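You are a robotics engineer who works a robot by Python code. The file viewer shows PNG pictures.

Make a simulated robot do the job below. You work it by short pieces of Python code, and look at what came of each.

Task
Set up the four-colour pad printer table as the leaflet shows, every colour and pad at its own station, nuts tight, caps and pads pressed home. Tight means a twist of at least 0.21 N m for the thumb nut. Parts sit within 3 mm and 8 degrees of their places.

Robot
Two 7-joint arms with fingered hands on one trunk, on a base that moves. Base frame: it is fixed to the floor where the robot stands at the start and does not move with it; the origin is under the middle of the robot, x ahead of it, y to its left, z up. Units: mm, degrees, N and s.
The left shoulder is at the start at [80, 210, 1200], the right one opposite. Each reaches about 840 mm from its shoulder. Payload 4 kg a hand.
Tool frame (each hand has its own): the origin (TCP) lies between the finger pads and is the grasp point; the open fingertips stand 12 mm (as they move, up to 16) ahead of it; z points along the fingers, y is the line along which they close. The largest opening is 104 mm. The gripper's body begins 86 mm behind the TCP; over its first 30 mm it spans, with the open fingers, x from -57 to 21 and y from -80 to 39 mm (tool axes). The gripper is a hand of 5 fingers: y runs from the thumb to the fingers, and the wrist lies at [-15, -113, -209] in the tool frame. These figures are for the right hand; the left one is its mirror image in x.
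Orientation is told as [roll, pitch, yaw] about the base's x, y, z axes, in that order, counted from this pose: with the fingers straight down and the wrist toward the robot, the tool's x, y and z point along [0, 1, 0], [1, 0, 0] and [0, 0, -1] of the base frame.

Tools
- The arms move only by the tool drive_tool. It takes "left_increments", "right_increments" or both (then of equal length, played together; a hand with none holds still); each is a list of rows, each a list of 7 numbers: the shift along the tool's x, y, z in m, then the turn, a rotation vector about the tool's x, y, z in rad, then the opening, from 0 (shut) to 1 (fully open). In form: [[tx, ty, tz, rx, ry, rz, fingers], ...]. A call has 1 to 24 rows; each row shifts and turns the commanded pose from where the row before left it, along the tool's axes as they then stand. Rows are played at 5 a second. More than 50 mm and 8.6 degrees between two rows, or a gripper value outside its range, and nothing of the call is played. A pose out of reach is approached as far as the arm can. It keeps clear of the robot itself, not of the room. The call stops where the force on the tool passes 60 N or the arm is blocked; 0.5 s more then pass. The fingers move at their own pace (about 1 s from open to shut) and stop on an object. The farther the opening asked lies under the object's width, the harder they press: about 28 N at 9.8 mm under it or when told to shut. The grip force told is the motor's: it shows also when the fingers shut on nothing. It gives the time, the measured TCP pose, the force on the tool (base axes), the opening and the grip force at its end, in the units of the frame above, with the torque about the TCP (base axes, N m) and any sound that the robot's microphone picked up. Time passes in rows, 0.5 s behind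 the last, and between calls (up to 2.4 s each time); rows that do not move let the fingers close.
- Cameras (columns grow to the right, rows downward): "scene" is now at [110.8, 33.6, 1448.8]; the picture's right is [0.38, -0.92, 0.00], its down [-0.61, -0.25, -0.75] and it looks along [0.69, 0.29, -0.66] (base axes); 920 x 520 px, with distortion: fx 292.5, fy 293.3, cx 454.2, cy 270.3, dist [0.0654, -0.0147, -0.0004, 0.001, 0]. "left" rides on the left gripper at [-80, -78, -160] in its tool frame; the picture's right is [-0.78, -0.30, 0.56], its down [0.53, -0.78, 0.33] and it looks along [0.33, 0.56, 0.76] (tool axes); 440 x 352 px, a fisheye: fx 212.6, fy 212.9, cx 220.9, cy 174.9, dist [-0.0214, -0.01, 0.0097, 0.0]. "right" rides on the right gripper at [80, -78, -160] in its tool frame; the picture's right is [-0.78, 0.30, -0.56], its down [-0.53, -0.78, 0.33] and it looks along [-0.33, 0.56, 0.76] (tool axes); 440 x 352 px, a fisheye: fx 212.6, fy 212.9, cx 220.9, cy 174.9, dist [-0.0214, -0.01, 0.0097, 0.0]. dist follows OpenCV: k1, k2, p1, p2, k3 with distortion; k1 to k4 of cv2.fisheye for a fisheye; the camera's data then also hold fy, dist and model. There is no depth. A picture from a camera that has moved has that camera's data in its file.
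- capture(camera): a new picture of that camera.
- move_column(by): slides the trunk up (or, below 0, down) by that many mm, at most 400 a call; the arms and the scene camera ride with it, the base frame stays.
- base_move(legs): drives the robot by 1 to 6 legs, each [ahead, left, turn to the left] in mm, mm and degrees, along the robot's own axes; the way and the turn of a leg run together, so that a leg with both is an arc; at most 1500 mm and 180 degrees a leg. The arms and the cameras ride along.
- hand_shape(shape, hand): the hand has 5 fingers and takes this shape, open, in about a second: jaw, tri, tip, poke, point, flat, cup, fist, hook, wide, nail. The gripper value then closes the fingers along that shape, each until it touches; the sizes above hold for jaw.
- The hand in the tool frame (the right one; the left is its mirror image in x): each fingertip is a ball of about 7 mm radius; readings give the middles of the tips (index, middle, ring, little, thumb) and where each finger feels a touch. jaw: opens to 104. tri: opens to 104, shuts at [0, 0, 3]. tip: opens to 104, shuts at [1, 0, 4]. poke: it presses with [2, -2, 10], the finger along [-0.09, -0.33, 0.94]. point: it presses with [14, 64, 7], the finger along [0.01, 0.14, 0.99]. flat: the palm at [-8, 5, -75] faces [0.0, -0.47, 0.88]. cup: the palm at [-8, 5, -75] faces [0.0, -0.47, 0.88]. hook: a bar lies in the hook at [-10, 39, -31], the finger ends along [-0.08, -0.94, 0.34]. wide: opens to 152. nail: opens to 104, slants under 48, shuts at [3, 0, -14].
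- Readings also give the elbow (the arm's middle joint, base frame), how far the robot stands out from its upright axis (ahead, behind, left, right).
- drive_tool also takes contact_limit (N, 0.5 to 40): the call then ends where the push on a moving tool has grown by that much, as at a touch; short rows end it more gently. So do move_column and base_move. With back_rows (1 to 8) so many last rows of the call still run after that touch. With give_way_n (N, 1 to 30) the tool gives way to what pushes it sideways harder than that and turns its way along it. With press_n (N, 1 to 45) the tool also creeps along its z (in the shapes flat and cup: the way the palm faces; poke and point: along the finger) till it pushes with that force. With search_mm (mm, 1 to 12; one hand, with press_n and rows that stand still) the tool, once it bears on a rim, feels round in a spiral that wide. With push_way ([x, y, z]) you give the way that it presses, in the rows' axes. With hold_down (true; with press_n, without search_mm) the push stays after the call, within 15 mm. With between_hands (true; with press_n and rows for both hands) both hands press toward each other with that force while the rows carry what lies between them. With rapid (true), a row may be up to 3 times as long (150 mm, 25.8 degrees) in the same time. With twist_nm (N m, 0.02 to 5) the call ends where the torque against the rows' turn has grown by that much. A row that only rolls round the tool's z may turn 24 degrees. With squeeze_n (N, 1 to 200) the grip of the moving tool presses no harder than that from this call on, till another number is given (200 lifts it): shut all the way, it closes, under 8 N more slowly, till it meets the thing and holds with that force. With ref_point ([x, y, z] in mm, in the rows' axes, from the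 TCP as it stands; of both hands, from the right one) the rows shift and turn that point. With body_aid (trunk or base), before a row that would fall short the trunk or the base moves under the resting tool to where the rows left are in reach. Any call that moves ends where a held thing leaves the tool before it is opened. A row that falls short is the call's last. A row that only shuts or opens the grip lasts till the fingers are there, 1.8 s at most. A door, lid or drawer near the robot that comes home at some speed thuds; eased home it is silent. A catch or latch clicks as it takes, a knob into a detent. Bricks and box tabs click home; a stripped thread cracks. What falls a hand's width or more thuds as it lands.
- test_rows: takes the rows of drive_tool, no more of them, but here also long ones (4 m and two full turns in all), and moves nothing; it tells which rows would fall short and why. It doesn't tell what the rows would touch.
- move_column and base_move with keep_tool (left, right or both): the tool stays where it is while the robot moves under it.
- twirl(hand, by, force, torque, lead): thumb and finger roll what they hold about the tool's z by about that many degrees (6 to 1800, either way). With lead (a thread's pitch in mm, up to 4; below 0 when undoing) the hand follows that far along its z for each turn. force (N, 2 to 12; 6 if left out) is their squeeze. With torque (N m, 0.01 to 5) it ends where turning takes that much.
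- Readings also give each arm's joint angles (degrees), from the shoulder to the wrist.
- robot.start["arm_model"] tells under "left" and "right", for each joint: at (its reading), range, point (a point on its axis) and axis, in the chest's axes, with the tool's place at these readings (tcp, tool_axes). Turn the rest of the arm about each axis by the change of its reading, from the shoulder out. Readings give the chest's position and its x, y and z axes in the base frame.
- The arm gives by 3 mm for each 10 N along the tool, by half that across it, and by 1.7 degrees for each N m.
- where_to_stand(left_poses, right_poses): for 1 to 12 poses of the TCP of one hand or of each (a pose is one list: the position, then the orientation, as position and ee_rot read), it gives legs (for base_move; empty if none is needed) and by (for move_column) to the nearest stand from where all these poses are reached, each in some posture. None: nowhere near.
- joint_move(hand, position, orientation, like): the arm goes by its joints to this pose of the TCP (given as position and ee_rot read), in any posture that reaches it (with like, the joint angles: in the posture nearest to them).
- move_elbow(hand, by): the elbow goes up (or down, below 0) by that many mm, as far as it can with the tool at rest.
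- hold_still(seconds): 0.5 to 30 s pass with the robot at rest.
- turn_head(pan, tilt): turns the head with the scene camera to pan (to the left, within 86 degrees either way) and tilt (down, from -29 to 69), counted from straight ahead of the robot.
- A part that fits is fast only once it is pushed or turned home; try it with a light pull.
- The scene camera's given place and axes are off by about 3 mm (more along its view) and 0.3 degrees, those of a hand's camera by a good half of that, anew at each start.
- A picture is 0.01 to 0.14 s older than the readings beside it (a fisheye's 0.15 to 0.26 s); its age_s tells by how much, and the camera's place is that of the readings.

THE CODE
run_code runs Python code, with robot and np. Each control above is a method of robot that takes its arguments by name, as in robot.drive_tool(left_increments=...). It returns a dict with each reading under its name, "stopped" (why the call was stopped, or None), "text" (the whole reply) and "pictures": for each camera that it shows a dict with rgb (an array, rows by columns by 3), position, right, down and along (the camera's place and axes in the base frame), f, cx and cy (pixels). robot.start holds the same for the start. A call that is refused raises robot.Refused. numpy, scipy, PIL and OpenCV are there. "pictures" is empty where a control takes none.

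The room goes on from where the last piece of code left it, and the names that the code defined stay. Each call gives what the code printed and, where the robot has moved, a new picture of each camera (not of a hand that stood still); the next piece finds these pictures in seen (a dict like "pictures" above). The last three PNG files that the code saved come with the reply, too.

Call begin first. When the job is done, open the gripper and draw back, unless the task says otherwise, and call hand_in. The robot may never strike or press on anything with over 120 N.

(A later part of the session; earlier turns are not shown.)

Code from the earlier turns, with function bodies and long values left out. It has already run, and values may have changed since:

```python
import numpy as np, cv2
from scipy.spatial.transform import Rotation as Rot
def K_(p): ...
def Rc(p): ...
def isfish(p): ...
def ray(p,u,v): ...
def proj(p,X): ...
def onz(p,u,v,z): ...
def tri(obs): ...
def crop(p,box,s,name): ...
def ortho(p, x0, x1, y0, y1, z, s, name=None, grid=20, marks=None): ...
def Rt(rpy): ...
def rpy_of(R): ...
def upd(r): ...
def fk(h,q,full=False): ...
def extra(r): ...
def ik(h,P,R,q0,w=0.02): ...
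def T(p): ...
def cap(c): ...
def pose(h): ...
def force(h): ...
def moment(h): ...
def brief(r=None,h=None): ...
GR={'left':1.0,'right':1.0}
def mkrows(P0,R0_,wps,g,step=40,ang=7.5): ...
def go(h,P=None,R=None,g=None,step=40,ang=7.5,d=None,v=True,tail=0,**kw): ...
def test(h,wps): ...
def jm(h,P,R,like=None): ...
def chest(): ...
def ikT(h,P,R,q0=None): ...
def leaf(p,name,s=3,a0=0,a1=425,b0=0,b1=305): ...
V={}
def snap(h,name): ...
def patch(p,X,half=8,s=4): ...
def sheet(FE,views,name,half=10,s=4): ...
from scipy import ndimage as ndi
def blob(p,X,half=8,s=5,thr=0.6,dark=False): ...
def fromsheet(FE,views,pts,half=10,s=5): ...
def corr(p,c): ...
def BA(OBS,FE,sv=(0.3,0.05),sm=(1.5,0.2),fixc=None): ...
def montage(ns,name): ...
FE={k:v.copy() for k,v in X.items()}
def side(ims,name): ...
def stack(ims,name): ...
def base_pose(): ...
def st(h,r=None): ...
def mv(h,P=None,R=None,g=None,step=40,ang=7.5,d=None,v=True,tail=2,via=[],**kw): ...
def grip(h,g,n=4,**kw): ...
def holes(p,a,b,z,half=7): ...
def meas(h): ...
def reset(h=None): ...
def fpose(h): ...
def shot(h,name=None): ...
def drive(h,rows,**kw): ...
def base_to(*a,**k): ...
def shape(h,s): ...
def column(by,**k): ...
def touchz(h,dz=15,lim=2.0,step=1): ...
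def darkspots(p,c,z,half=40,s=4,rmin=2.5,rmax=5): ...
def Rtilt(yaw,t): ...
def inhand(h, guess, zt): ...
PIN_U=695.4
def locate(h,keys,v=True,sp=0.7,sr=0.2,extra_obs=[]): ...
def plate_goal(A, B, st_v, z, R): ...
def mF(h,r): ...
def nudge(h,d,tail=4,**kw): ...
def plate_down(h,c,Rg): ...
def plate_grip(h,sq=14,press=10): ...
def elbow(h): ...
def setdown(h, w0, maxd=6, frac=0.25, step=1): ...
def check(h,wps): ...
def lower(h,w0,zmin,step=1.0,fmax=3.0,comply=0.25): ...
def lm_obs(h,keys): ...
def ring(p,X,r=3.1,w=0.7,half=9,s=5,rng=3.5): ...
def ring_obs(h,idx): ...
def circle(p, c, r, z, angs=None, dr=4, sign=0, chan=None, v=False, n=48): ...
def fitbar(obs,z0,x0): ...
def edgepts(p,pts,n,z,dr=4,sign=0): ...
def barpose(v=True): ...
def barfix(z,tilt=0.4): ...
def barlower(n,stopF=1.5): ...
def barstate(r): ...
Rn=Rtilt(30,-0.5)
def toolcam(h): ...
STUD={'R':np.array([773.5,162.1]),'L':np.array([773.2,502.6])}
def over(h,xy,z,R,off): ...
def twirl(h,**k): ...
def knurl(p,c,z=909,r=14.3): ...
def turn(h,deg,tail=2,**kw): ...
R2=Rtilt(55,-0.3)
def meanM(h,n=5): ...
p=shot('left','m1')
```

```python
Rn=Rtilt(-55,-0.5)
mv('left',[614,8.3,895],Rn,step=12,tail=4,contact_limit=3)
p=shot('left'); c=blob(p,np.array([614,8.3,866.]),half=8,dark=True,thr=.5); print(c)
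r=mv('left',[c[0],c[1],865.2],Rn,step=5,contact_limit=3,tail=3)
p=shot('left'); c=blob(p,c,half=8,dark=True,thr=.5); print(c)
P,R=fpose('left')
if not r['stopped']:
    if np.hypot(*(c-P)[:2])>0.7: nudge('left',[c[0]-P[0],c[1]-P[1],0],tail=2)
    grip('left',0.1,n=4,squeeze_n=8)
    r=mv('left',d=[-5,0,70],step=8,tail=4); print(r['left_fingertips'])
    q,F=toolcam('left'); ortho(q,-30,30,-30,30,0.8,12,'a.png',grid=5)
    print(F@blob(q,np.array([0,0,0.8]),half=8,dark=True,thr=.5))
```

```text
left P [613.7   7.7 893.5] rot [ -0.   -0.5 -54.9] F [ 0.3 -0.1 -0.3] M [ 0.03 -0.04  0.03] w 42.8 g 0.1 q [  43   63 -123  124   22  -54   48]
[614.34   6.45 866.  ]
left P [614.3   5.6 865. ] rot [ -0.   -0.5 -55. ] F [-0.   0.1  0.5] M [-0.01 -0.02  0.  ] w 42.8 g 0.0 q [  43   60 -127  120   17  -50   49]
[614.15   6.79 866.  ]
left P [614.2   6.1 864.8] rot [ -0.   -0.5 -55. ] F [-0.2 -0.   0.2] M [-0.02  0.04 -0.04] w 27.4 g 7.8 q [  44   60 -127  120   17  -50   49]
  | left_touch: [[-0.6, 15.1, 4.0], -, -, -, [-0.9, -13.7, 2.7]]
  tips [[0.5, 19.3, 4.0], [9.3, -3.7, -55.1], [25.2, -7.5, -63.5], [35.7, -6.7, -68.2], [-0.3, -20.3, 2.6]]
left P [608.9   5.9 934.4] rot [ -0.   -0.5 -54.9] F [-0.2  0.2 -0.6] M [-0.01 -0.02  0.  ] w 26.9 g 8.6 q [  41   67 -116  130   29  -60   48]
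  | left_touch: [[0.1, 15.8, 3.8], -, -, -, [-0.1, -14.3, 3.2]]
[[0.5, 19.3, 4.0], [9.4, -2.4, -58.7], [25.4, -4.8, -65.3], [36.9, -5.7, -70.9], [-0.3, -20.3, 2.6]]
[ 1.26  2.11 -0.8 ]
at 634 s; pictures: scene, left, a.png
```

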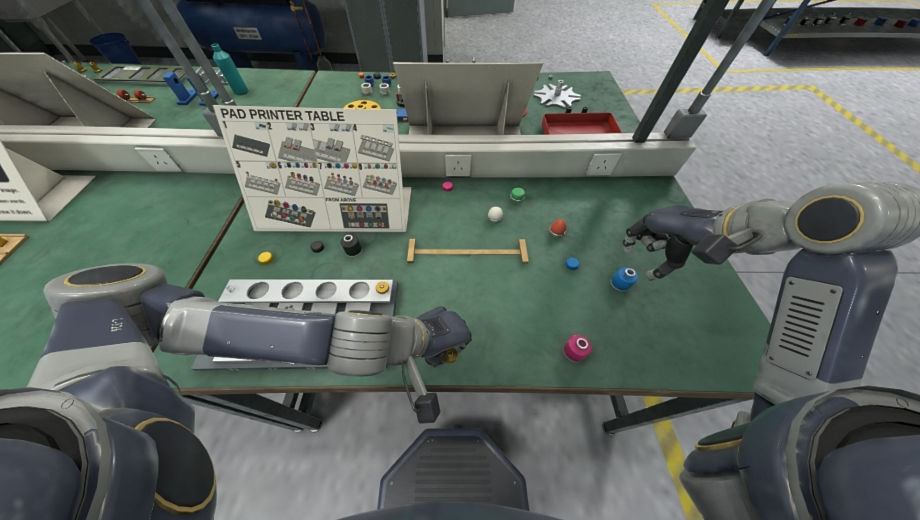

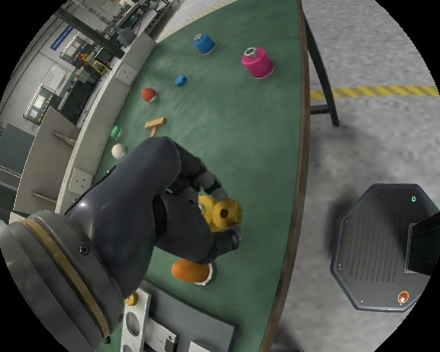

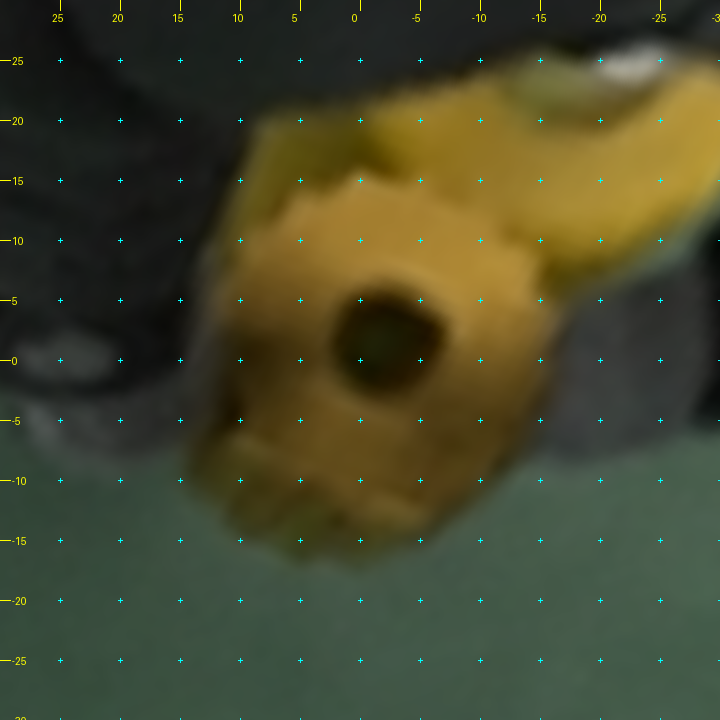

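```python
Rn=Rtilt(-25,-0.5)
r=mv('left',[786,505,940],Rn,via=[([620,60,965],Rtilt(-50,-.5)),([740,400,965],Rn)],step=25,tail=5); print(elbow('left'))
locate('left',[],extra_obs=ring_obs('left',[0,1,2,3]))
p=shot('left'); ortho(p,745,815,468,538,910,10,'a.png',grid=5,marks=[(773.2,502.6,4)])
q,F=toolcam('left'); print(F@blob(q,np.array([0,0,0.8]),half=8,dark=True,thr=.5)); ortho(q,-30,30,-30,30,0.8,12,'b.png',grid=5)
```

```text
left P [787.8 504.2 940.9] rot [  0.1  -0.3 -25.2] F [-0.   0.  -0.8] M [ 0.01 -0.04  0.01] w 27.1 g 8.6 q [ 86  80 -99  69 113 -52 -54]
  | left_touch: [[-0.2, 14.0, 3.2], -, -, -, [-1.7, -15.1, 3.2]]
[ 399.  504. 1208.]
locate [-0.13 -0.34 -0.4   0.04 -0.03 -0.01] res [ 0.3 -0.1 -0.2 -0.  -0.  -0.   0.1  0.1]
[ 0.74  0.85 -0.8 ]
at 641 s; pictures: scene, left, a.png, b.png
```

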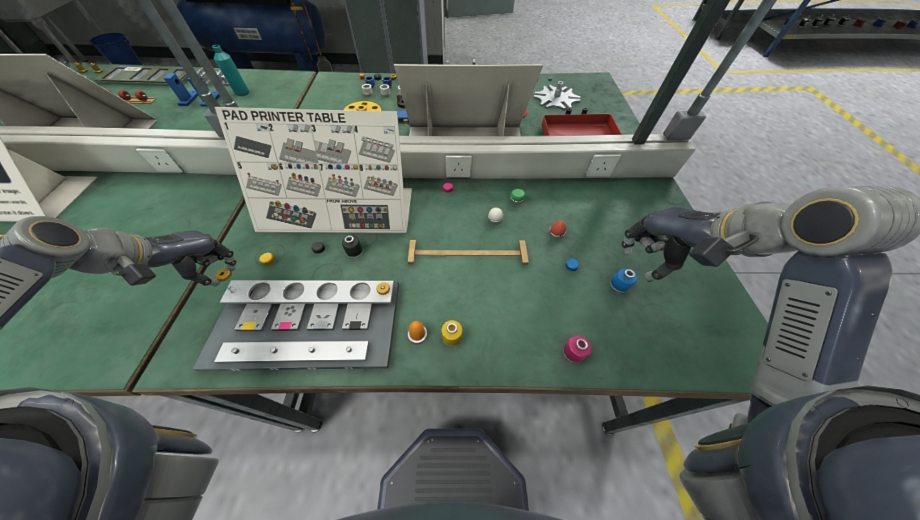

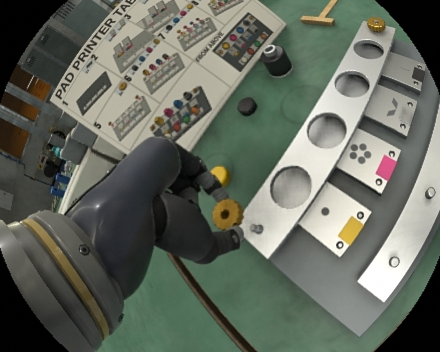

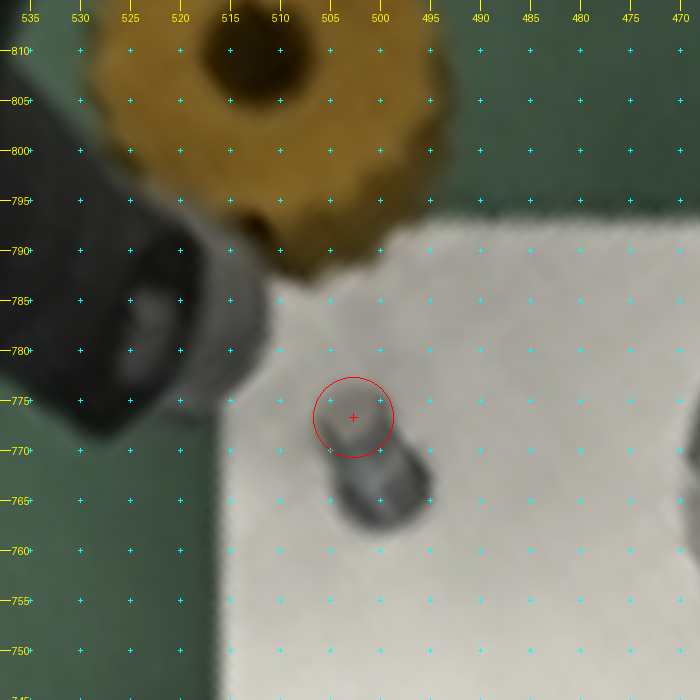

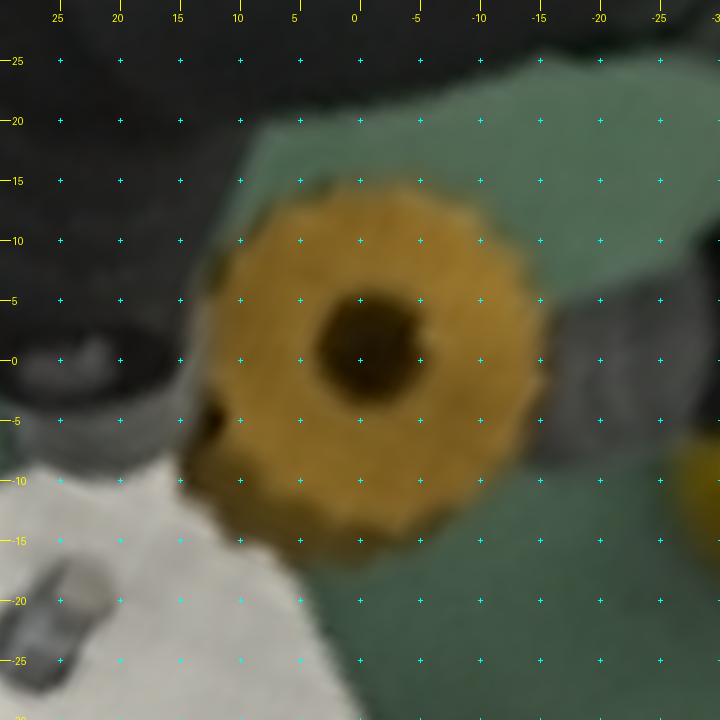

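```python
off=np.array([0.5,0.6,7])
mv('left',over('left',STUD['L'],931,Rn,off),Rn,step=4,tail=4)
locate('left',[],extra_obs=ring_obs('left',[0,1,2,3]))
mv('left',over('left',STUD['L'],928,Rn,off),Rn,step=2,tail=3)
locate('left',[],extra_obs=ring_obs('left',[0,1,2,3])); P,R=fpose('left'); print(P+R@off)
e=STUD['L']-(P+R@off)[:2]; nudge('left',[e[0]*.7,e[1]*.7,0],tail=0)
for i in range(20):
    r=nudge('left',[0,0,-1],tail=2); F=mF('left',r); print(fpose('left')[0].round(1),F.round(1),moment('left').round(2))
    if F[2]>1.5 or r['stopped']: break
    if np.hypot(F[0],F[1])>1: nudge('left',[.15*F[0],.15*F[1],0],tail=0)
q,F=toolcam('left'); ortho(q,-30,30,-30,30,0.8,12,'a.png',grid=5)
```

```text
left P [772.2 502.2 931. ] rot [ -0.2  -0.5 -25.1] F [ 0.2 -0.1 -0.5] M [ 0.   -0.02  0.  ] w 27.0 g 8.0 q [ 88  78 -99  71 112 -52 -55]
  | left_touch: [[0.0, 14.2, 3.9], -, -, -, [-1.3, -15.3, 3.2]]
locate [-0.6   0.1  -0.19  0.03  0.02 -0.05] res [ 0.2  0.1 -0.2 -0.  -0.1  0.   0.1  0. ]
left P [772.5 502.6 928. ] rot [  0.   -0.5 -24.9] F [-0.1  0.1 -0.5] M [ 0.04 -0.03 -0.01] w 26.8 g 8.0 q [  88   78 -100   71  112  -51  -55]
  | left_touch: [[0.0, 15.4, 3.6], -, -, -, [-1.2, -14.1, 2.6]]
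locate [ 0.39  0.96 -0.56  0.15 -0.08  0.02] res [ 0.3  0.  -0.3 -0.1 -0.1  0.   0.   0.1]
[773.75 503.74 920.41]
[772.2 502.3 926.1] [-0.2  0.2 -0.7] [-0.01 -0.02 -0.01]
[772.2 502.6 925. ] [ 0.3  0.1 -0.5] [-0.01  0.03  0.01]
[772.3 502.8 924.1] [ 0.5  0.1 -0.7] [-0.01  0.    0.02]
[772.2 502.7 923.2] [ 0.  -0.  -0.4] [-0.02 -0.    0.01]
[772.1 502.7 922.2] [ 0.3 -0.3 -1. ] [-0.01 -0.01  0.01]
[772.3 502.8 921.1] [-0.2  0.6  0. ] [-0.04 -0.    0.01]
[772.5 502.8 920.3] [-0.8  0.7 -0.5] [-0.02  0.04 -0.04]
[772.7 502.7 919.3] [-0.5  0.4 -0.6] [ 0.01 -0.01  0.04]
[772.8 502.7 918.4] [-0.8  0.3 -0.3] [-0.02  0.04  0.  ]
[772.7 502.7 917.3] [-0.7  0.5 -0.6] [0.03 0.03 0.  ]
[772.8 502.6 916.2] [ 0.1  0.1 -0.4] [-0.02 -0.02 -0.03]
[772.7 502.6 915.1] [ 0.2  0.2 -0.4] [ 0.    0.   -0.01]
[772.7 502.6 914. ] [-0.5  0.1 -0.3] [ 0.04  0.02 -0.01]
[772.6 502.7 912.8] [-0.2  0.7 -1.5] [-0.01  0.01 -0.02]
[772.5 502.7 911.8] [-0.6  1.4 -0.8] [ 0.02  0.03 -0.02]
[772.4 503.  911. ] [-0.5  0.8  1.1] [-0.03  0.   -0.02]
[772.5 502.9 910.3] [0.3 0.3 1.7] [0. 0. 0.]
at 658 s; pictures: scene, left, a.png
```

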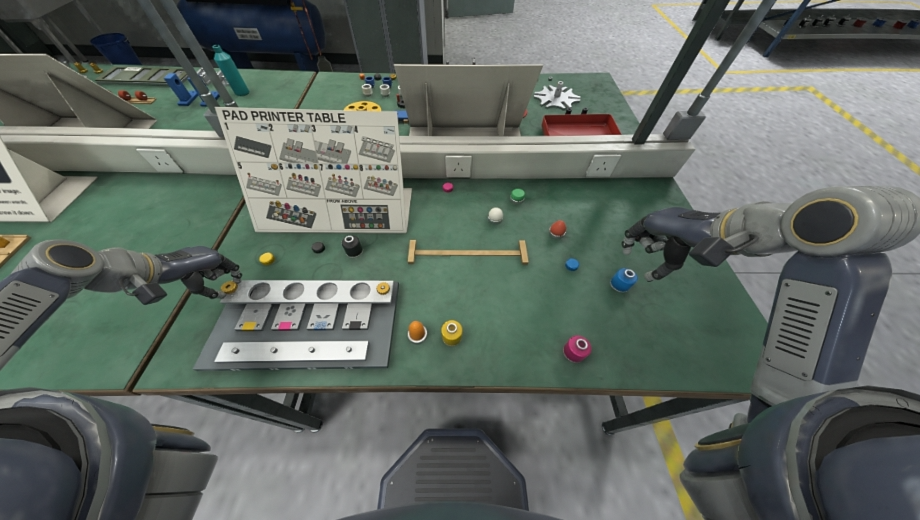

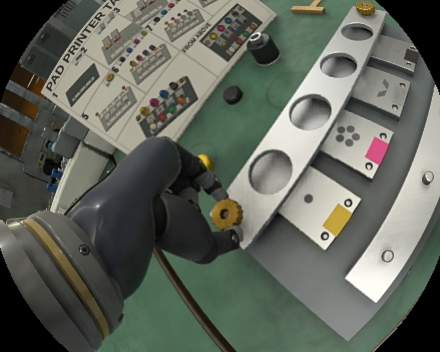

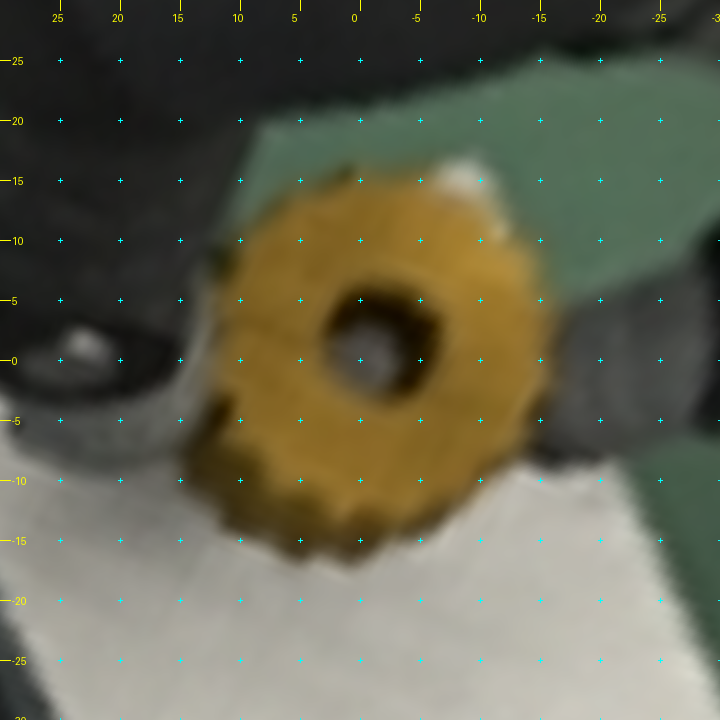

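```python
r=twirl('left',by=720,force=7,lead=1.0); print(r['stopped'],r['left_fingertips'][::4])
q,F=toolcam('left'); ortho(q,-30,30,-30,30,0.8,12,'a.png',grid=5)
```

```text
left P [772.5 502.  908.7] rot [ -0.1  -0.6 -24.8] F [-0.1 -0.3  0.1] M [ 0.01 -0.04 -0.01] w 35.9 g 0.0 q [  88   75 -100   69  111  -50  -56]
  | fingers rolled: 718.0
  | strokes: 19
None [[-1.0, 23.6, 4.0], [0.7, -25.3, 2.9]]
at 696 s; pictures: scene, left, a.png
```

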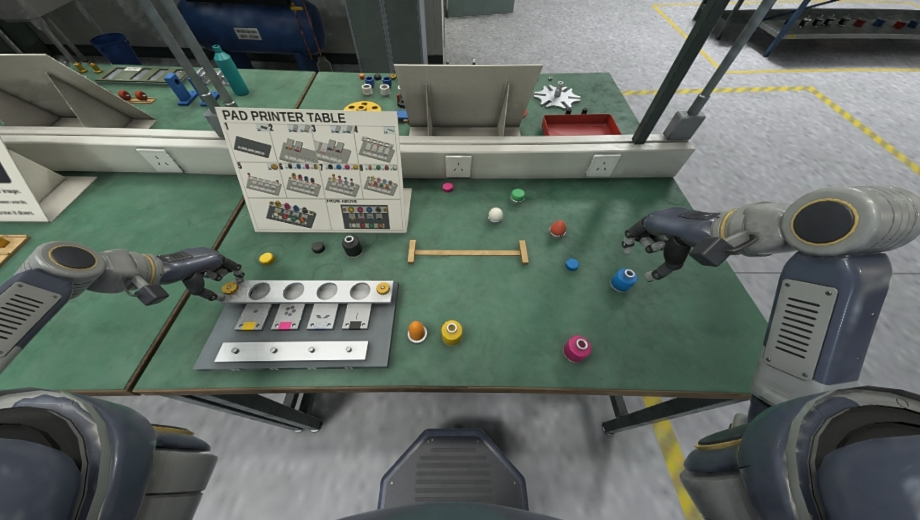

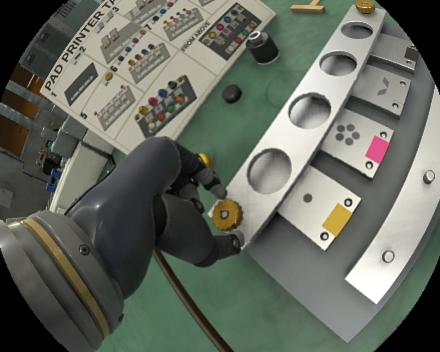

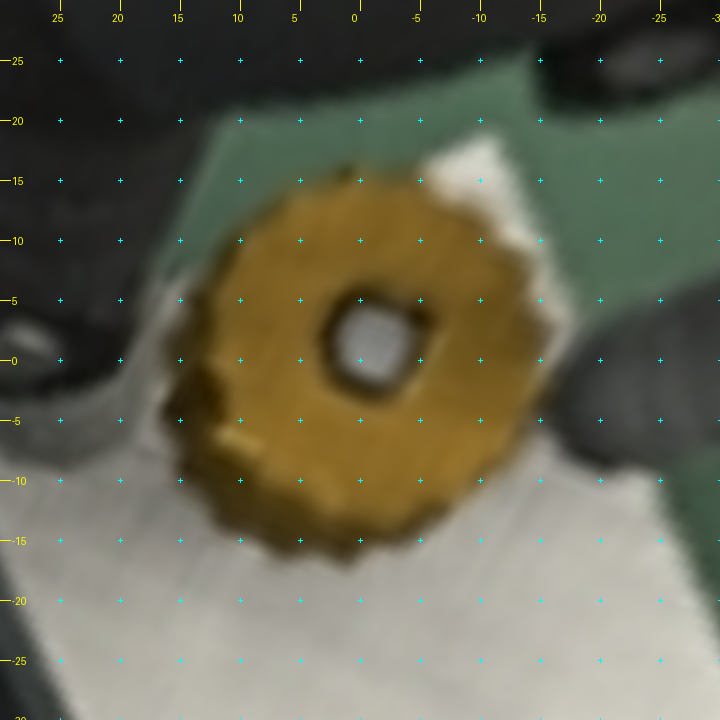

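```python
GR['left']=0.42
def stroke(h,c,y0,y1,lim=0.12):
    Ra=Rtilt(y0,-0.3)
    mv(h,[c[0],c[1],908.2],Ra,g=0.42,tail=2,v=False,ang=8)
    r=drive(h,[[0,0,0,0,0,0,0.05]]*3,squeeze_n=16)
    y=y0
    while y>y1:
        r=turn(h,6.0,tail=1); y-=6; F=mF(h,r); M=moment(h)
        if np.hypot(F[0],F[1])>2.5: nudge(h,[.12*F[0],.12*F[1],0],tail=0)
        if M[2]>lim or r['stopped']: print('rise at',y,F.round(1),M.round(2),r['stopped']); return True
    print('stroke end',F.round(1),M.round(2),r[h+'_width'])
    drive(h,[[0,0,0,0,0,0,0.42]]*4); return False
drive('left',[[0,0,0,0,0,0,0.42]]*3)
for k in range(6):
    if stroke('left',(772.9,502.5),0,-78): break
st('left')
```

```text
stroke end [-0.6  0.6  1. ] [0.   0.03 0.  ] 25.0
stroke end [-0.2  1.2 -0.2] [0.02 0.   0.01] 22.2
stroke end [-2.8  0.9  0.3] [-0.    0.02  0.04] 22.2
stroke end [-2.2  1.   0.7] [0.03 0.04 0.03] 21.9
stroke end [-2.2 -0.   0.1] [-0.01  0.01  0.03] 20.3
stroke end [-1.2 -2.5  0.6] [-0.06 -0.02  0.07] 21.7
left P [773.4 501.7 908.8] rot [  0.3   0.  -78.3] F [ 0.   0.4 -0.5] M [ 0.02 -0.01 -0.01] w 44.4 g 0.2 q [  65   76  -95   33  121  -89 -115]
at 791 s; pictures: scene, left
```

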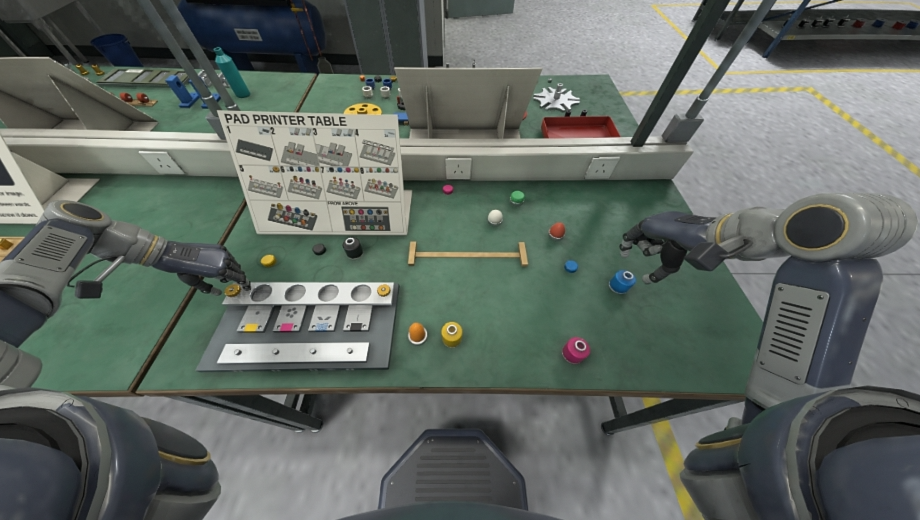

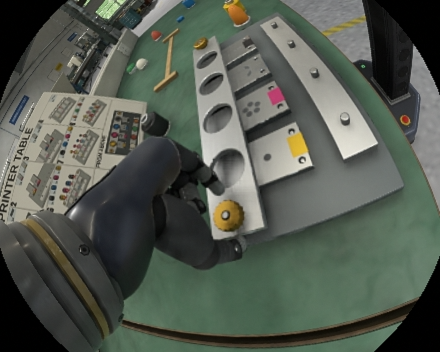

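```python
ok=False
for k in range(4):
    if stroke('left',(772.9,502.5),0,-60,lim=0.13): ok=True; break
if ok:
    drive('left',[[0,0,0,0,0,0,0.05]]*2,squeeze_n=20)
    for i in range(22):
        r=turn('left',2.5); F=mF('left',r); M=moment('left'); print(rpy_of(fpose('left')[1]).round(1),F.round(1),M.round(2),r['left_width'])
        if M[2]>0.28 or r['stopped'] or rpy_of(fpose('left')[1])[2]<-82: break
    meanM('left',5)
```

```text
rise at -24 [ 0.2  0.7 -0.1] [-0.02  0.03  0.14] None
[ -0.1  -0.6 -26.2] [-0.1  0.8  0.3] [-0.03 -0.04  0.13] 22.6
[  0.   -0.5 -28.8] [-0.3 -0.2  0. ] [0.   0.   0.15] 22.3
[  0.1  -0.5 -31.2] [-0.1 -1.2 -0.2] [ 0.01 -0.03  0.15] 22.3
[  0.1  -0.4 -33.7] [ 0.1 -1.4  0.2] [ 0.02 -0.01  0.15] 22.2
[  0.   -0.4 -36.1] [ 0.4 -1.7  0.5] [ 0.   -0.02  0.18] 22.2
[  0.   -0.4 -38.5] [ 1.8 -0.4 -0.2] [-0.03 -0.03  0.17] 25.7
[  0.1  -0.4 -41.1] [ 0.9 -0.7  0.2] [-0.03 -0.04  0.08] 25.0
[  0.   -0.4 -43.7] [ 0.1 -2.2 -0. ] [-0.02 -0.05 -0.12] 24.3
[ -0.3  -0.3 -46.7] [-1.2 -3.4  0. ] [-0.01  0.03 -0.1 ] 23.1
[ -0.1  -0.3 -49.1] [-1.6 -3.1  0.3] [ 0.04 -0.01 -0.03] 23.1
[ -0.1  -0.3 -51.5] [-1.8 -3.3 -0.1] [-0.05  0.03  0.02] 23.0
[ -0.   -0.3 -53.9] [-2.1 -2.1 -0.1] [ 0.02 -0.02  0.11] 23.0
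[  0.1   0.  -55.9] [-2.4 -2.5  0.1] [-0.05 -0.01  0.21] 22.8
[ -0.1  -0.2 -58.5] [-3.9 -3.3  0. ] [-0.01 -0.02  0.21] 23.6
[ -0.9  -0.2 -62.1] [-22.6  -6.6   0.2] [-0.08  0.16 -0.04] 12.8
[ -1.   -0.1 -64.5] [-20.6  -7.9   0.1] [-0.05  0.19 -0.05] 5.7
[ -0.9  -0.  -67. ] [-23.6  -8.8  -0. ] [-0.04  0.26 -0.03] 4.3
[ -1.   -0.1 -69.4] [-23.9  -8.8   0.7] [-0.08  0.23 -0.09] 4.2
[ -1.1  -0.1 -71.9] [-23.9  -7.6   0.6] [-0.11  0.25 -0.08] 4.2
[ -1.   -0.2 -74.3] [-24.2  -7.2   0.7] [-0.06  0.25 -0.08] 4.2
[ -1.   -0.1 -76.7] [-24.4  -5.9   0.6] [-0.09  0.2  -0.05] 6.5
[ -1.2  -0.3 -79.2] [-23.5  -5.1   1.5] [-0.05  0.19 -0.11] 4.0
M [-0.04  0.23 -0.08] [-0.11 -0.06 -0.06 -0.1  -0.06] F [-23.8  -5.    1.1] [[1.4, 5.3, 9.8], None, None, None, [4.4, -6.8, 2.9]] [[-3.8, 4.9, 2.9], [-2.0, -8.2, 4.0]]
at 821 s; pictures: scene, left
```

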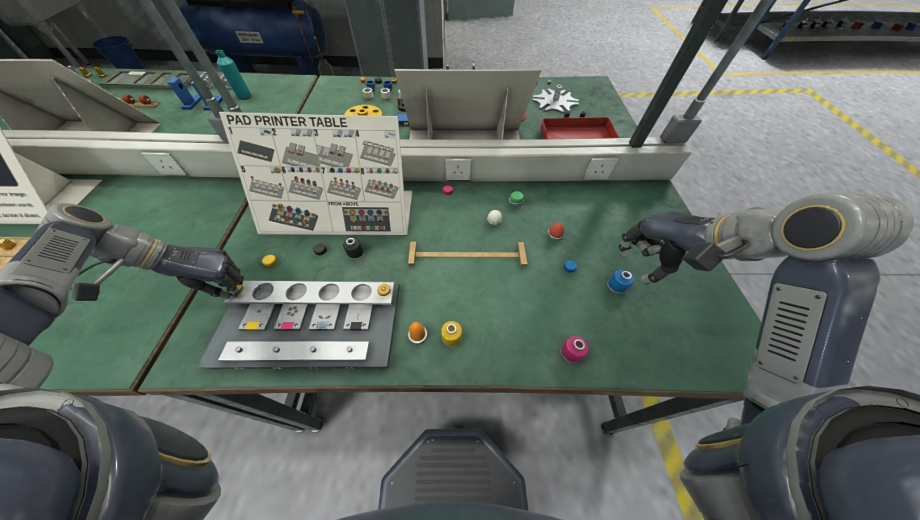

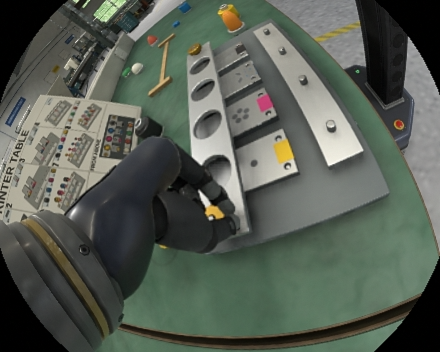

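```python
r=drive('left',[[0,0,0,0,0,0,0.45]]*6); st('left',r)
mv('left',d=[0,0,40],step=8)
mv('left',[770,520,960],[0,0,-30],tail=5); reset('left')
p=shot('left','e2')
print([ring(p,np.array([PIN_U,FE['pin%d'%i][1],875.7]),rng=5).round(1)-[PIN_U,FE['pin%d'%i][1].round(1),875.7] for i in range(4)])
ortho(p,600,830,120,540,893.5,3.5,'b.png',grid=20,marks=[(773,162,5),(773,218.4,23),(773,294.6,23),(773,370.7,23),(773,446.7,23),(773,503,5)])
print(chest())
```

```text
left P [759.4 503.  907.1] rot [ -1.9  -0.3 -79.4] F [-0.2 -0.2  0. ] M [0.01 0.01 0.01] w 46.1 g 0.1 q [  65   74  -94   32  118  -92 -115]
left P [771.2 502.5 947. ] rot [  0.1  -0.2 -78.9] F [ 0.  -0.2 -0. ] M [ 0.03 -0.01 -0.01] w 46.1 g 0.1 q [  67   79  -90   37  119  -93 -110]
left P [770.2 520.8 960.9] rot [  0.2  -0.3 -30. ] F [-0.  -0.1 -0.2] M [-0.    0.02  0.  ] w 46.1 g 0.0 q [ 87  80 -95  66 115 -60 -62]
[array([2.9, 0.9, 0. ]), array([2.3, 0.5, 0. ]), array([2.1, 0.7, 0. ]), array([1.9, 0.7, 0. ])]
(array([ 319.97,   -0.62, 1264.4 ]), array([[ 1.  , -0.01,  0.  ],
       [ 0.01,  1.  ,  0.  ],
       [-0.  , -0.  ,  1.  ]]))
at 829 s; pictures: scene, left, b.png
```

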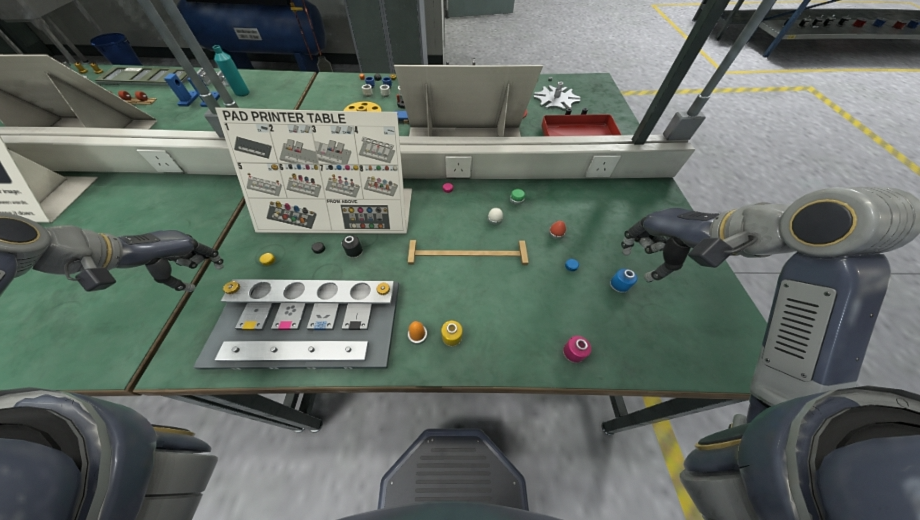

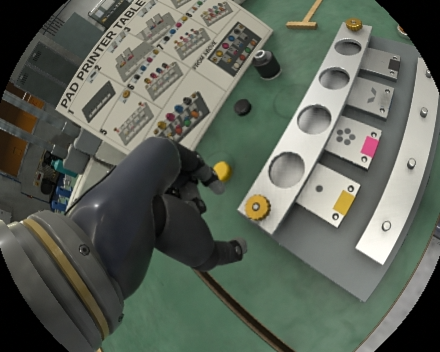

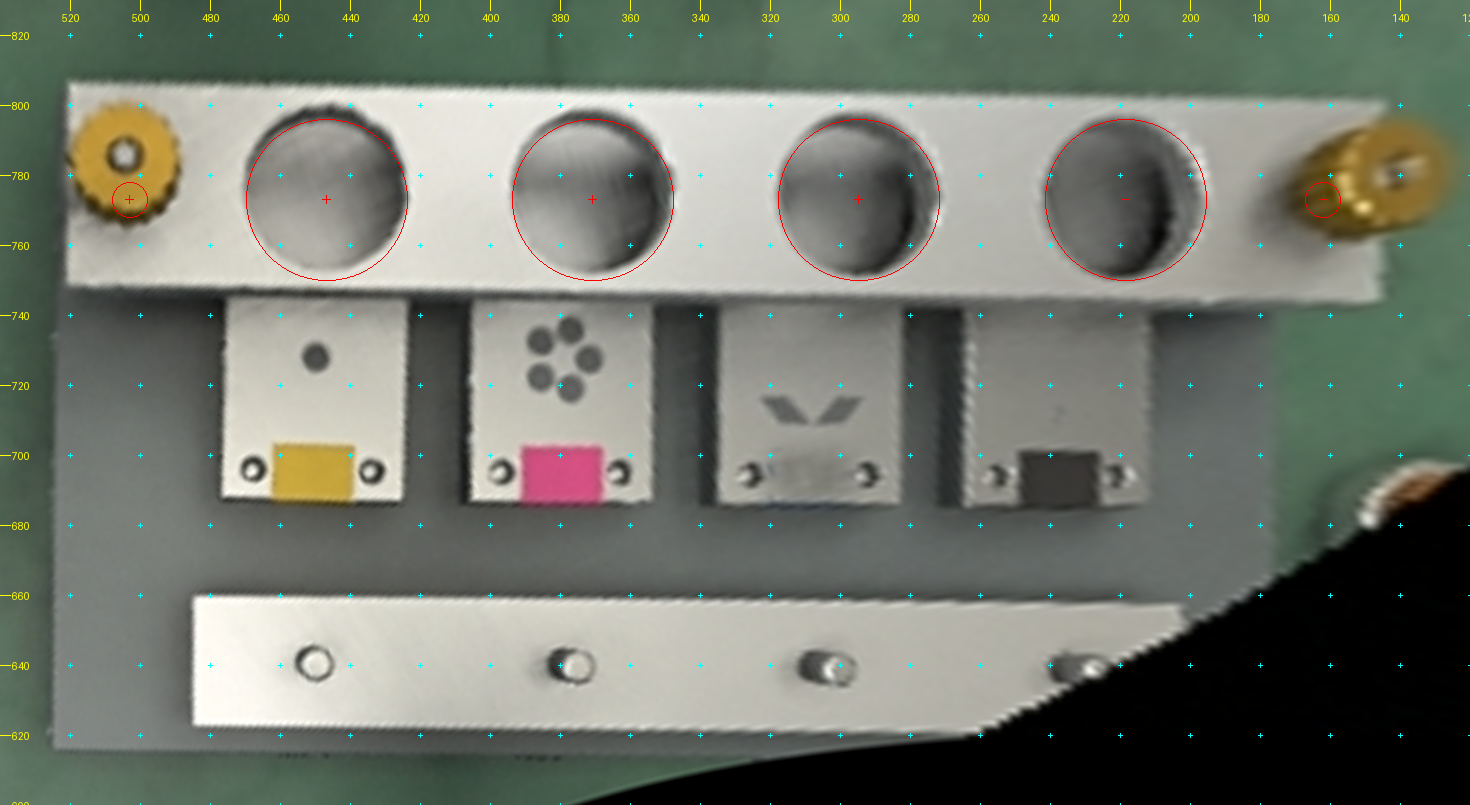

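```python
PINV=np.array([FE['pin%d'%i][1] for i in range(8)])
def base_fit(views,guess=(1.5,0.5,-0.5)):
    rows=[]
    for n,idx in views:
        p=V[n]; A=[];B=[]
        for i in idx:
            X0=np.array([PIN_U,PINV[i]]); g=Rot.from_euler('z',guess[2],degrees=True).apply([X0[0]-710,X0[1]-332.5,0])[:2]+[710+guess[0],332.5+guess[1]]
            A.append(X0); B.append(ring(p,np.array([*g,875.7]),rng=3.5)[:2])
        A=np.array(A);B=np.array(B); rows.append((A,B))
        k=np.polyfit(A[:,1]-332.5,B[:,0]-A[:,0],1); print(n,'du(mid) %.2f rot %.2f dv %.2f'%(k[1],-np.degrees(k[0]),(B-A)[:,1].mean()),(B-A)[:,0].round(1))
    A=np.concatenate([a for a,b in rows]);B=np.concatenate([b for a,b in rows]); k=np.polyfit(A[:,1]-332.5,B[:,0]-A[:,0],1)
    print('ALL du(mid) %.2f rot %.2f dv %.2f'%(k[1],-np.degrees(k[0]),(B-A)[:,1].mean()))
for n,P,R in [('g1',[770,400,965],[0,0,-20]),('g2',[780,330,975],[0,0,-40]),('g3',[750,420,990],[0,0,0])]:
    mv('left',P,R,g=0.1,tail=5,v=False); shot('left',n)
base_fit([('g1',range(1,8)),('g2',range(1,8)),('g3',range(1,8)),('e2',range(0,5))])
base_fit([('e1',range(0,5)),('c1',range(0,8)),('d1',range(2,8))],guess=(0,0,0))
```

```text
g1 du(mid) 1.87 rot -0.53 dv 1.44 [2.6 2.5 2.2 1.6 1.3 1.  0.6]
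g2 du(mid) 1.53 rot -0.45 dv 1.39 [2.2 1.9 1.8 1.4 1.1 0.8 0.4]
g3 du(mid) 1.58 rot -0.53 dv 1.39 [2.4 2.1 1.8 1.4 1.1 0.8 0.2]
e2 du(mid) 1.48 rot -0.62 dv 0.73 [3.  2.4 2.1 1.8 1.2]
ALL du(mid) 1.65 rot -0.51 dv 1.27
e1 du(mid) -0.06 rot 0.00 dv 0.06 [ 0.1 -0.3 -0.1  0.1 -0.1]
c1 du(mid) 0.90 rot 0.01 dv -0.72 [1.1 0.5 0.9 1.1 0.9 0.9 0.7 1.1]
d1 du(mid) -0.30 rot -0.04 dv -0.33 [-0.3 -0.3 -0.3 -0.3 -0.3 -0.5]
ALL du(mid) 0.26 rot -0.02 dv -0.39
at 835 s; pictures: scene, left
```

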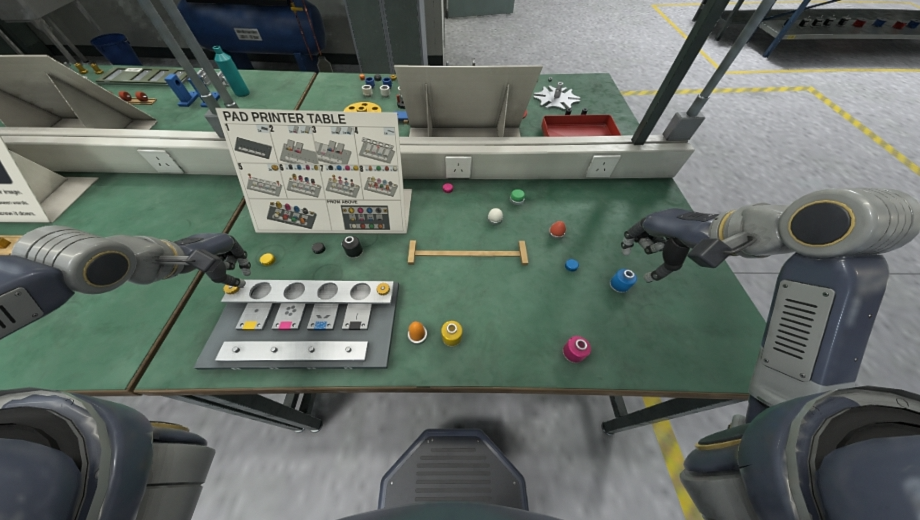

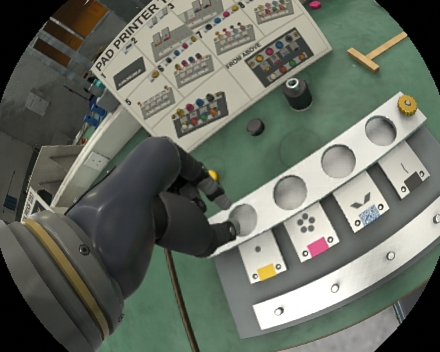

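```python
BASE=[1.6,1.3,-0.51]
def bx(u,v):
    return Rot.from_euler('z',BASE[2],degrees=True).apply([u-PIN_U,v-332.5,0])[:2]+[PIN_U+BASE[0],332.5+BASE[1]]
def ring_obs(h,idx):
    p=shot(h); o=[]
    for i in idx:
        X0=np.array([*bx(PIN_U,PINV[i]),875.7]); X=ring(p,X0); o.append((X0,proj(p,X)[0]))
    return o
mv('left',[780,505,960],[0,0,-15],v=False)
shape('left','tri')
cL=bx(773.2,502.6); print(cL)
mv('left',[cL[0],cL[1],940],Rtilt(-15,-0.3),g=0.42,tail=5)
locate('left',[],extra_obs=ring_obs('left',[0,1,2,3]))
p=shot('left','k1'); ortho(p,745,815,468,538,909,10,'a.png',grid=5,marks=[(*cL,15)]); print(knurl(p,cL))
```

```text
[776.31 503.2 ]
left P [776.4 503.1 940.1] rot [  0.1  -0.2 -14.9] F [-0.1 -0.1 -0.1] M [ 0.04  0.   -0.01] w 43.4 g 0.1 q [  89   82 -103   77  107  -44  -38]
locate [ 0.28  0.43 -0.66  0.13 -0.08  0.07] res [ 0.4 -0.  -0.2  0.  -0.  -0.1 -0.1  0.1]
(np.int64(16), 2.7, -1.6)
at 839 s; pictures: scene, left, a.png
```

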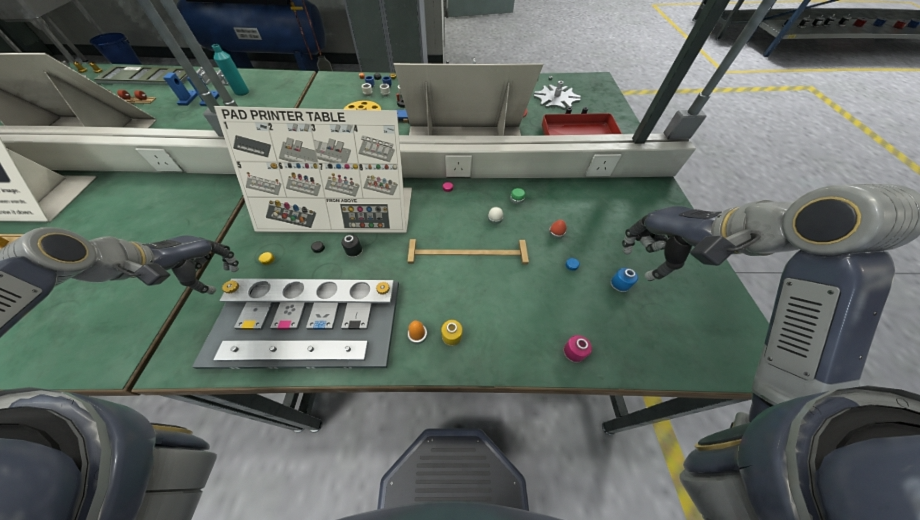

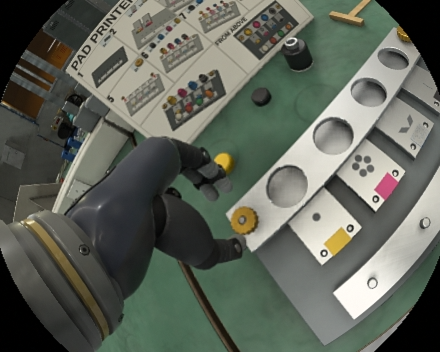

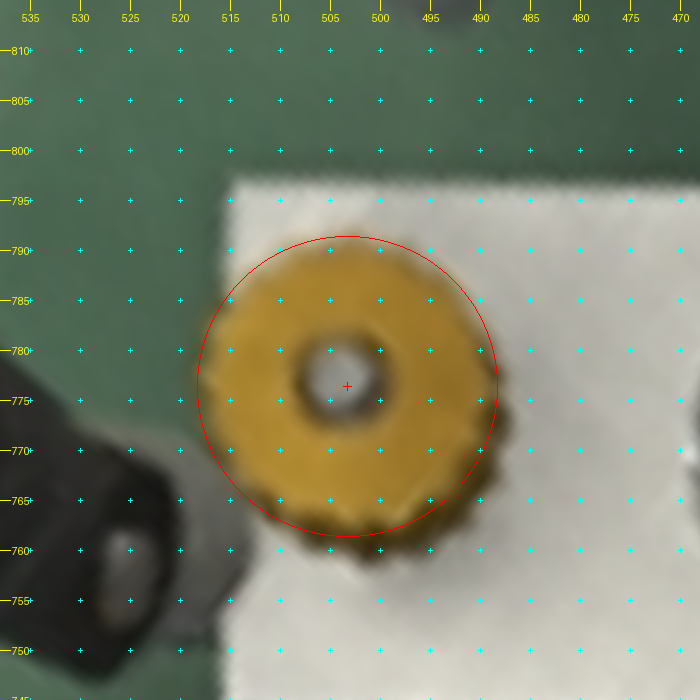

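```python
cL=np.array([776.5,503.4])
mv('left',[cL[0],cL[1],908.3],Rtilt(-5,-0.3),step=5,contact_limit=3,tail=2)
grip('left',0.05,n=4,squeeze_n=18)
def tighten(h,ymin,target=0.28):
    for i in range(30):
        r=turn(h,2.5); F=mF(h,r); M=moment(h); y=rpy_of(fpose(h)[1])[2]; print(round(y,1),F.round(1),M.round(2),r[h+'_width'])
        if np.hypot(F[0],F[1])>7 or r[h+'_width']<17:
            drive(h,[[0,0,0,0,0,0,0.45]]*4); print('slipping, opened'); return False
        if M[2]>target:
            if meanM(h,4)[2]>target-0.015: return True
        if r['stopped'] or y<ymin: return False
        if np.hypot(F[0],F[1])>2: nudge(h,[.1*F[0],.1*F[1],0],tail=0)
print(tighten('left',-70))
```

```text
left P [776.7 503.6 908.1] rot [-0.2 -0.2 -5.1] F [0.3 0.1 0.1] M [ 0.02  0.02 -0.03] w 43.4 g 0.0 q [  89   80 -109   78  100  -34  -24]
left P [776.7 503.7 908.2] rot [-0.3 -0.2 -5.1] F [-1.1  0.3 -0. ] M [-0.    0.02 -0.06] w 23.0 g 17.8 q [  89   80 -109   78  100  -34  -24]
  | left_touch: [[-6.4, 13.8, 4.6], [7.0, 13.9, 3.3], -, -, [-0.4, -13.5, 2.7]]
  tips [[-9.3, 17.9, 3.7], [9.4, 18.1, 3.9], [24.5, -5.8, -64.2], [36.3, -7.7, -69.5], [0.4, -19.4, 3.6]]
-7.6 [-3.4  0.7 -0. ] [-0.01 -0.02  0.03] 22.5
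-10.0 [-1.6  1.7  0.1] [-0.01  0.01  0.01] 22.5
-12.4 [ 0.3  0.3 -2.3] [0.   0.01 0.13] 21.8
-14.9 [-2.1  0.1 -1. ] [ 0.03 -0.    0.14] 21.4
-17.2 [-1.  -0.1 -1.8] [0.02 0.   0.25] 21.9
-19.6 [-0.7  0.6 -1.2] [ 0.01 -0.    0.28] 22.6
-22.1 [-0.8  0.9 -1.2] [0.02 0.02 0.25] 22.3
-24.6 [-0.4  0.1 -0.2] [-0.01  0.    0.31] 22.3
M [-0.   -0.03  0.29] [0.28 0.27 0.3  0.31] F [-0.7 -0.2 -0.3] [[-7.6, 14.3, 3.2], [6.8, 12.7, 3.0], None, None, [-0.3, -13.8, 3.3]] [[-8.5, 19.3, 4.1], [0.3, -19.1, 2.8]]
True
at 852 s; pictures: scene, left
```

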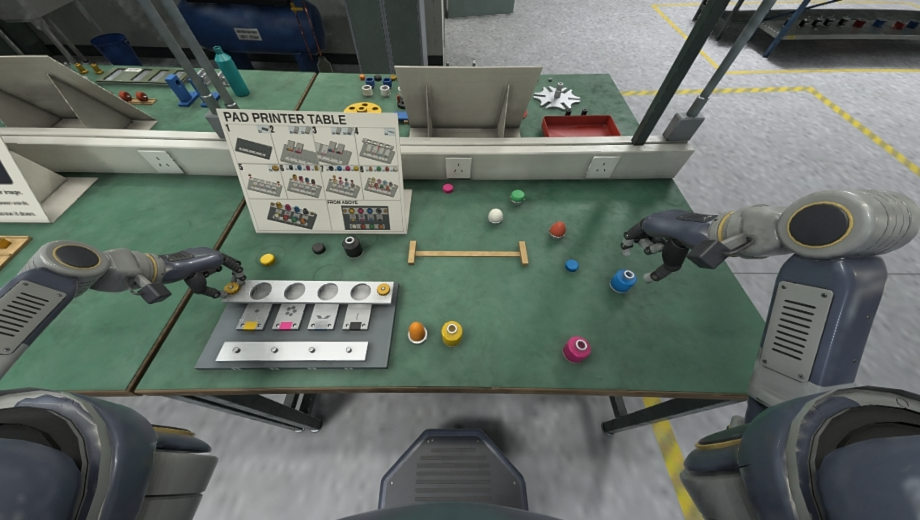

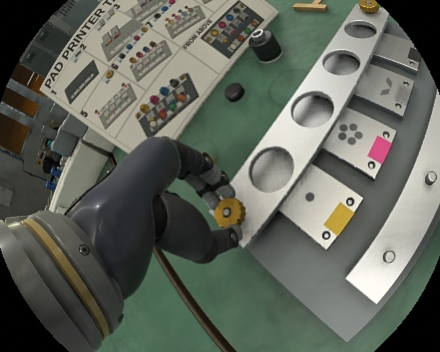

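```python
grip('left',0.43,n=5)
mv('left',d=[0,0,35],step=10,v=False)
mv('left',[cL[0],cL[1],940],Rtilt(-15,-0.3),tail=4,v=False); locate('left',[],v=False,extra_obs=ring_obs('left',[0,1,2,3])); p=shot('left','k2'); print(knurl(p,cL))
mv('left',[740,380,1030],[0,0,-20],v=False)
base_to(320,130)
mv('left',[680,5,975],Rtilt(-35,-0.3),g=0.62,via=[([700,120,1010],[0,0,-35])],tail=5); print(elbow('left'))
p=shot('left','cy1'); crop(p,(150,130,350,330),5,'a.png'); ortho(p,630,730,-45,115,902,7,'b.png',grid=10)
```

```text
left P [776.5 504.7 908.6] rot [ -0.1  -0.3 -24.7] F [-0.2  0.2 -0.4] M [-0.01  0.03 -0.04] w 44.1 g 0.1 q [ 87  74 -99  68 110 -51 -57]
  tips [[-8.8, 29.4, 4.0], [9.3, 29.8, 3.8], [25.1, -7.2, -56.7], [36.0, -8.1, -61.9], [-0.7, -30.6, 2.8]]
(np.int64(16), 3.1, -7.0)
base [ 322.1  127.7 1258.9] [320.8 128.    0.4] None
left P [680.1   4.8 975.5] rot [ -0.1  -0.  -35. ] F [ 0.1 -0.2 -0.1] M [-0.01 -0.04  0.01] w 64.5 g 0.1 q [   1   83 -101  106   43  -72   80]
[ 698.  363. 1226.]
at 865 s; pictures: scene, right, left, a.png, b.png
```

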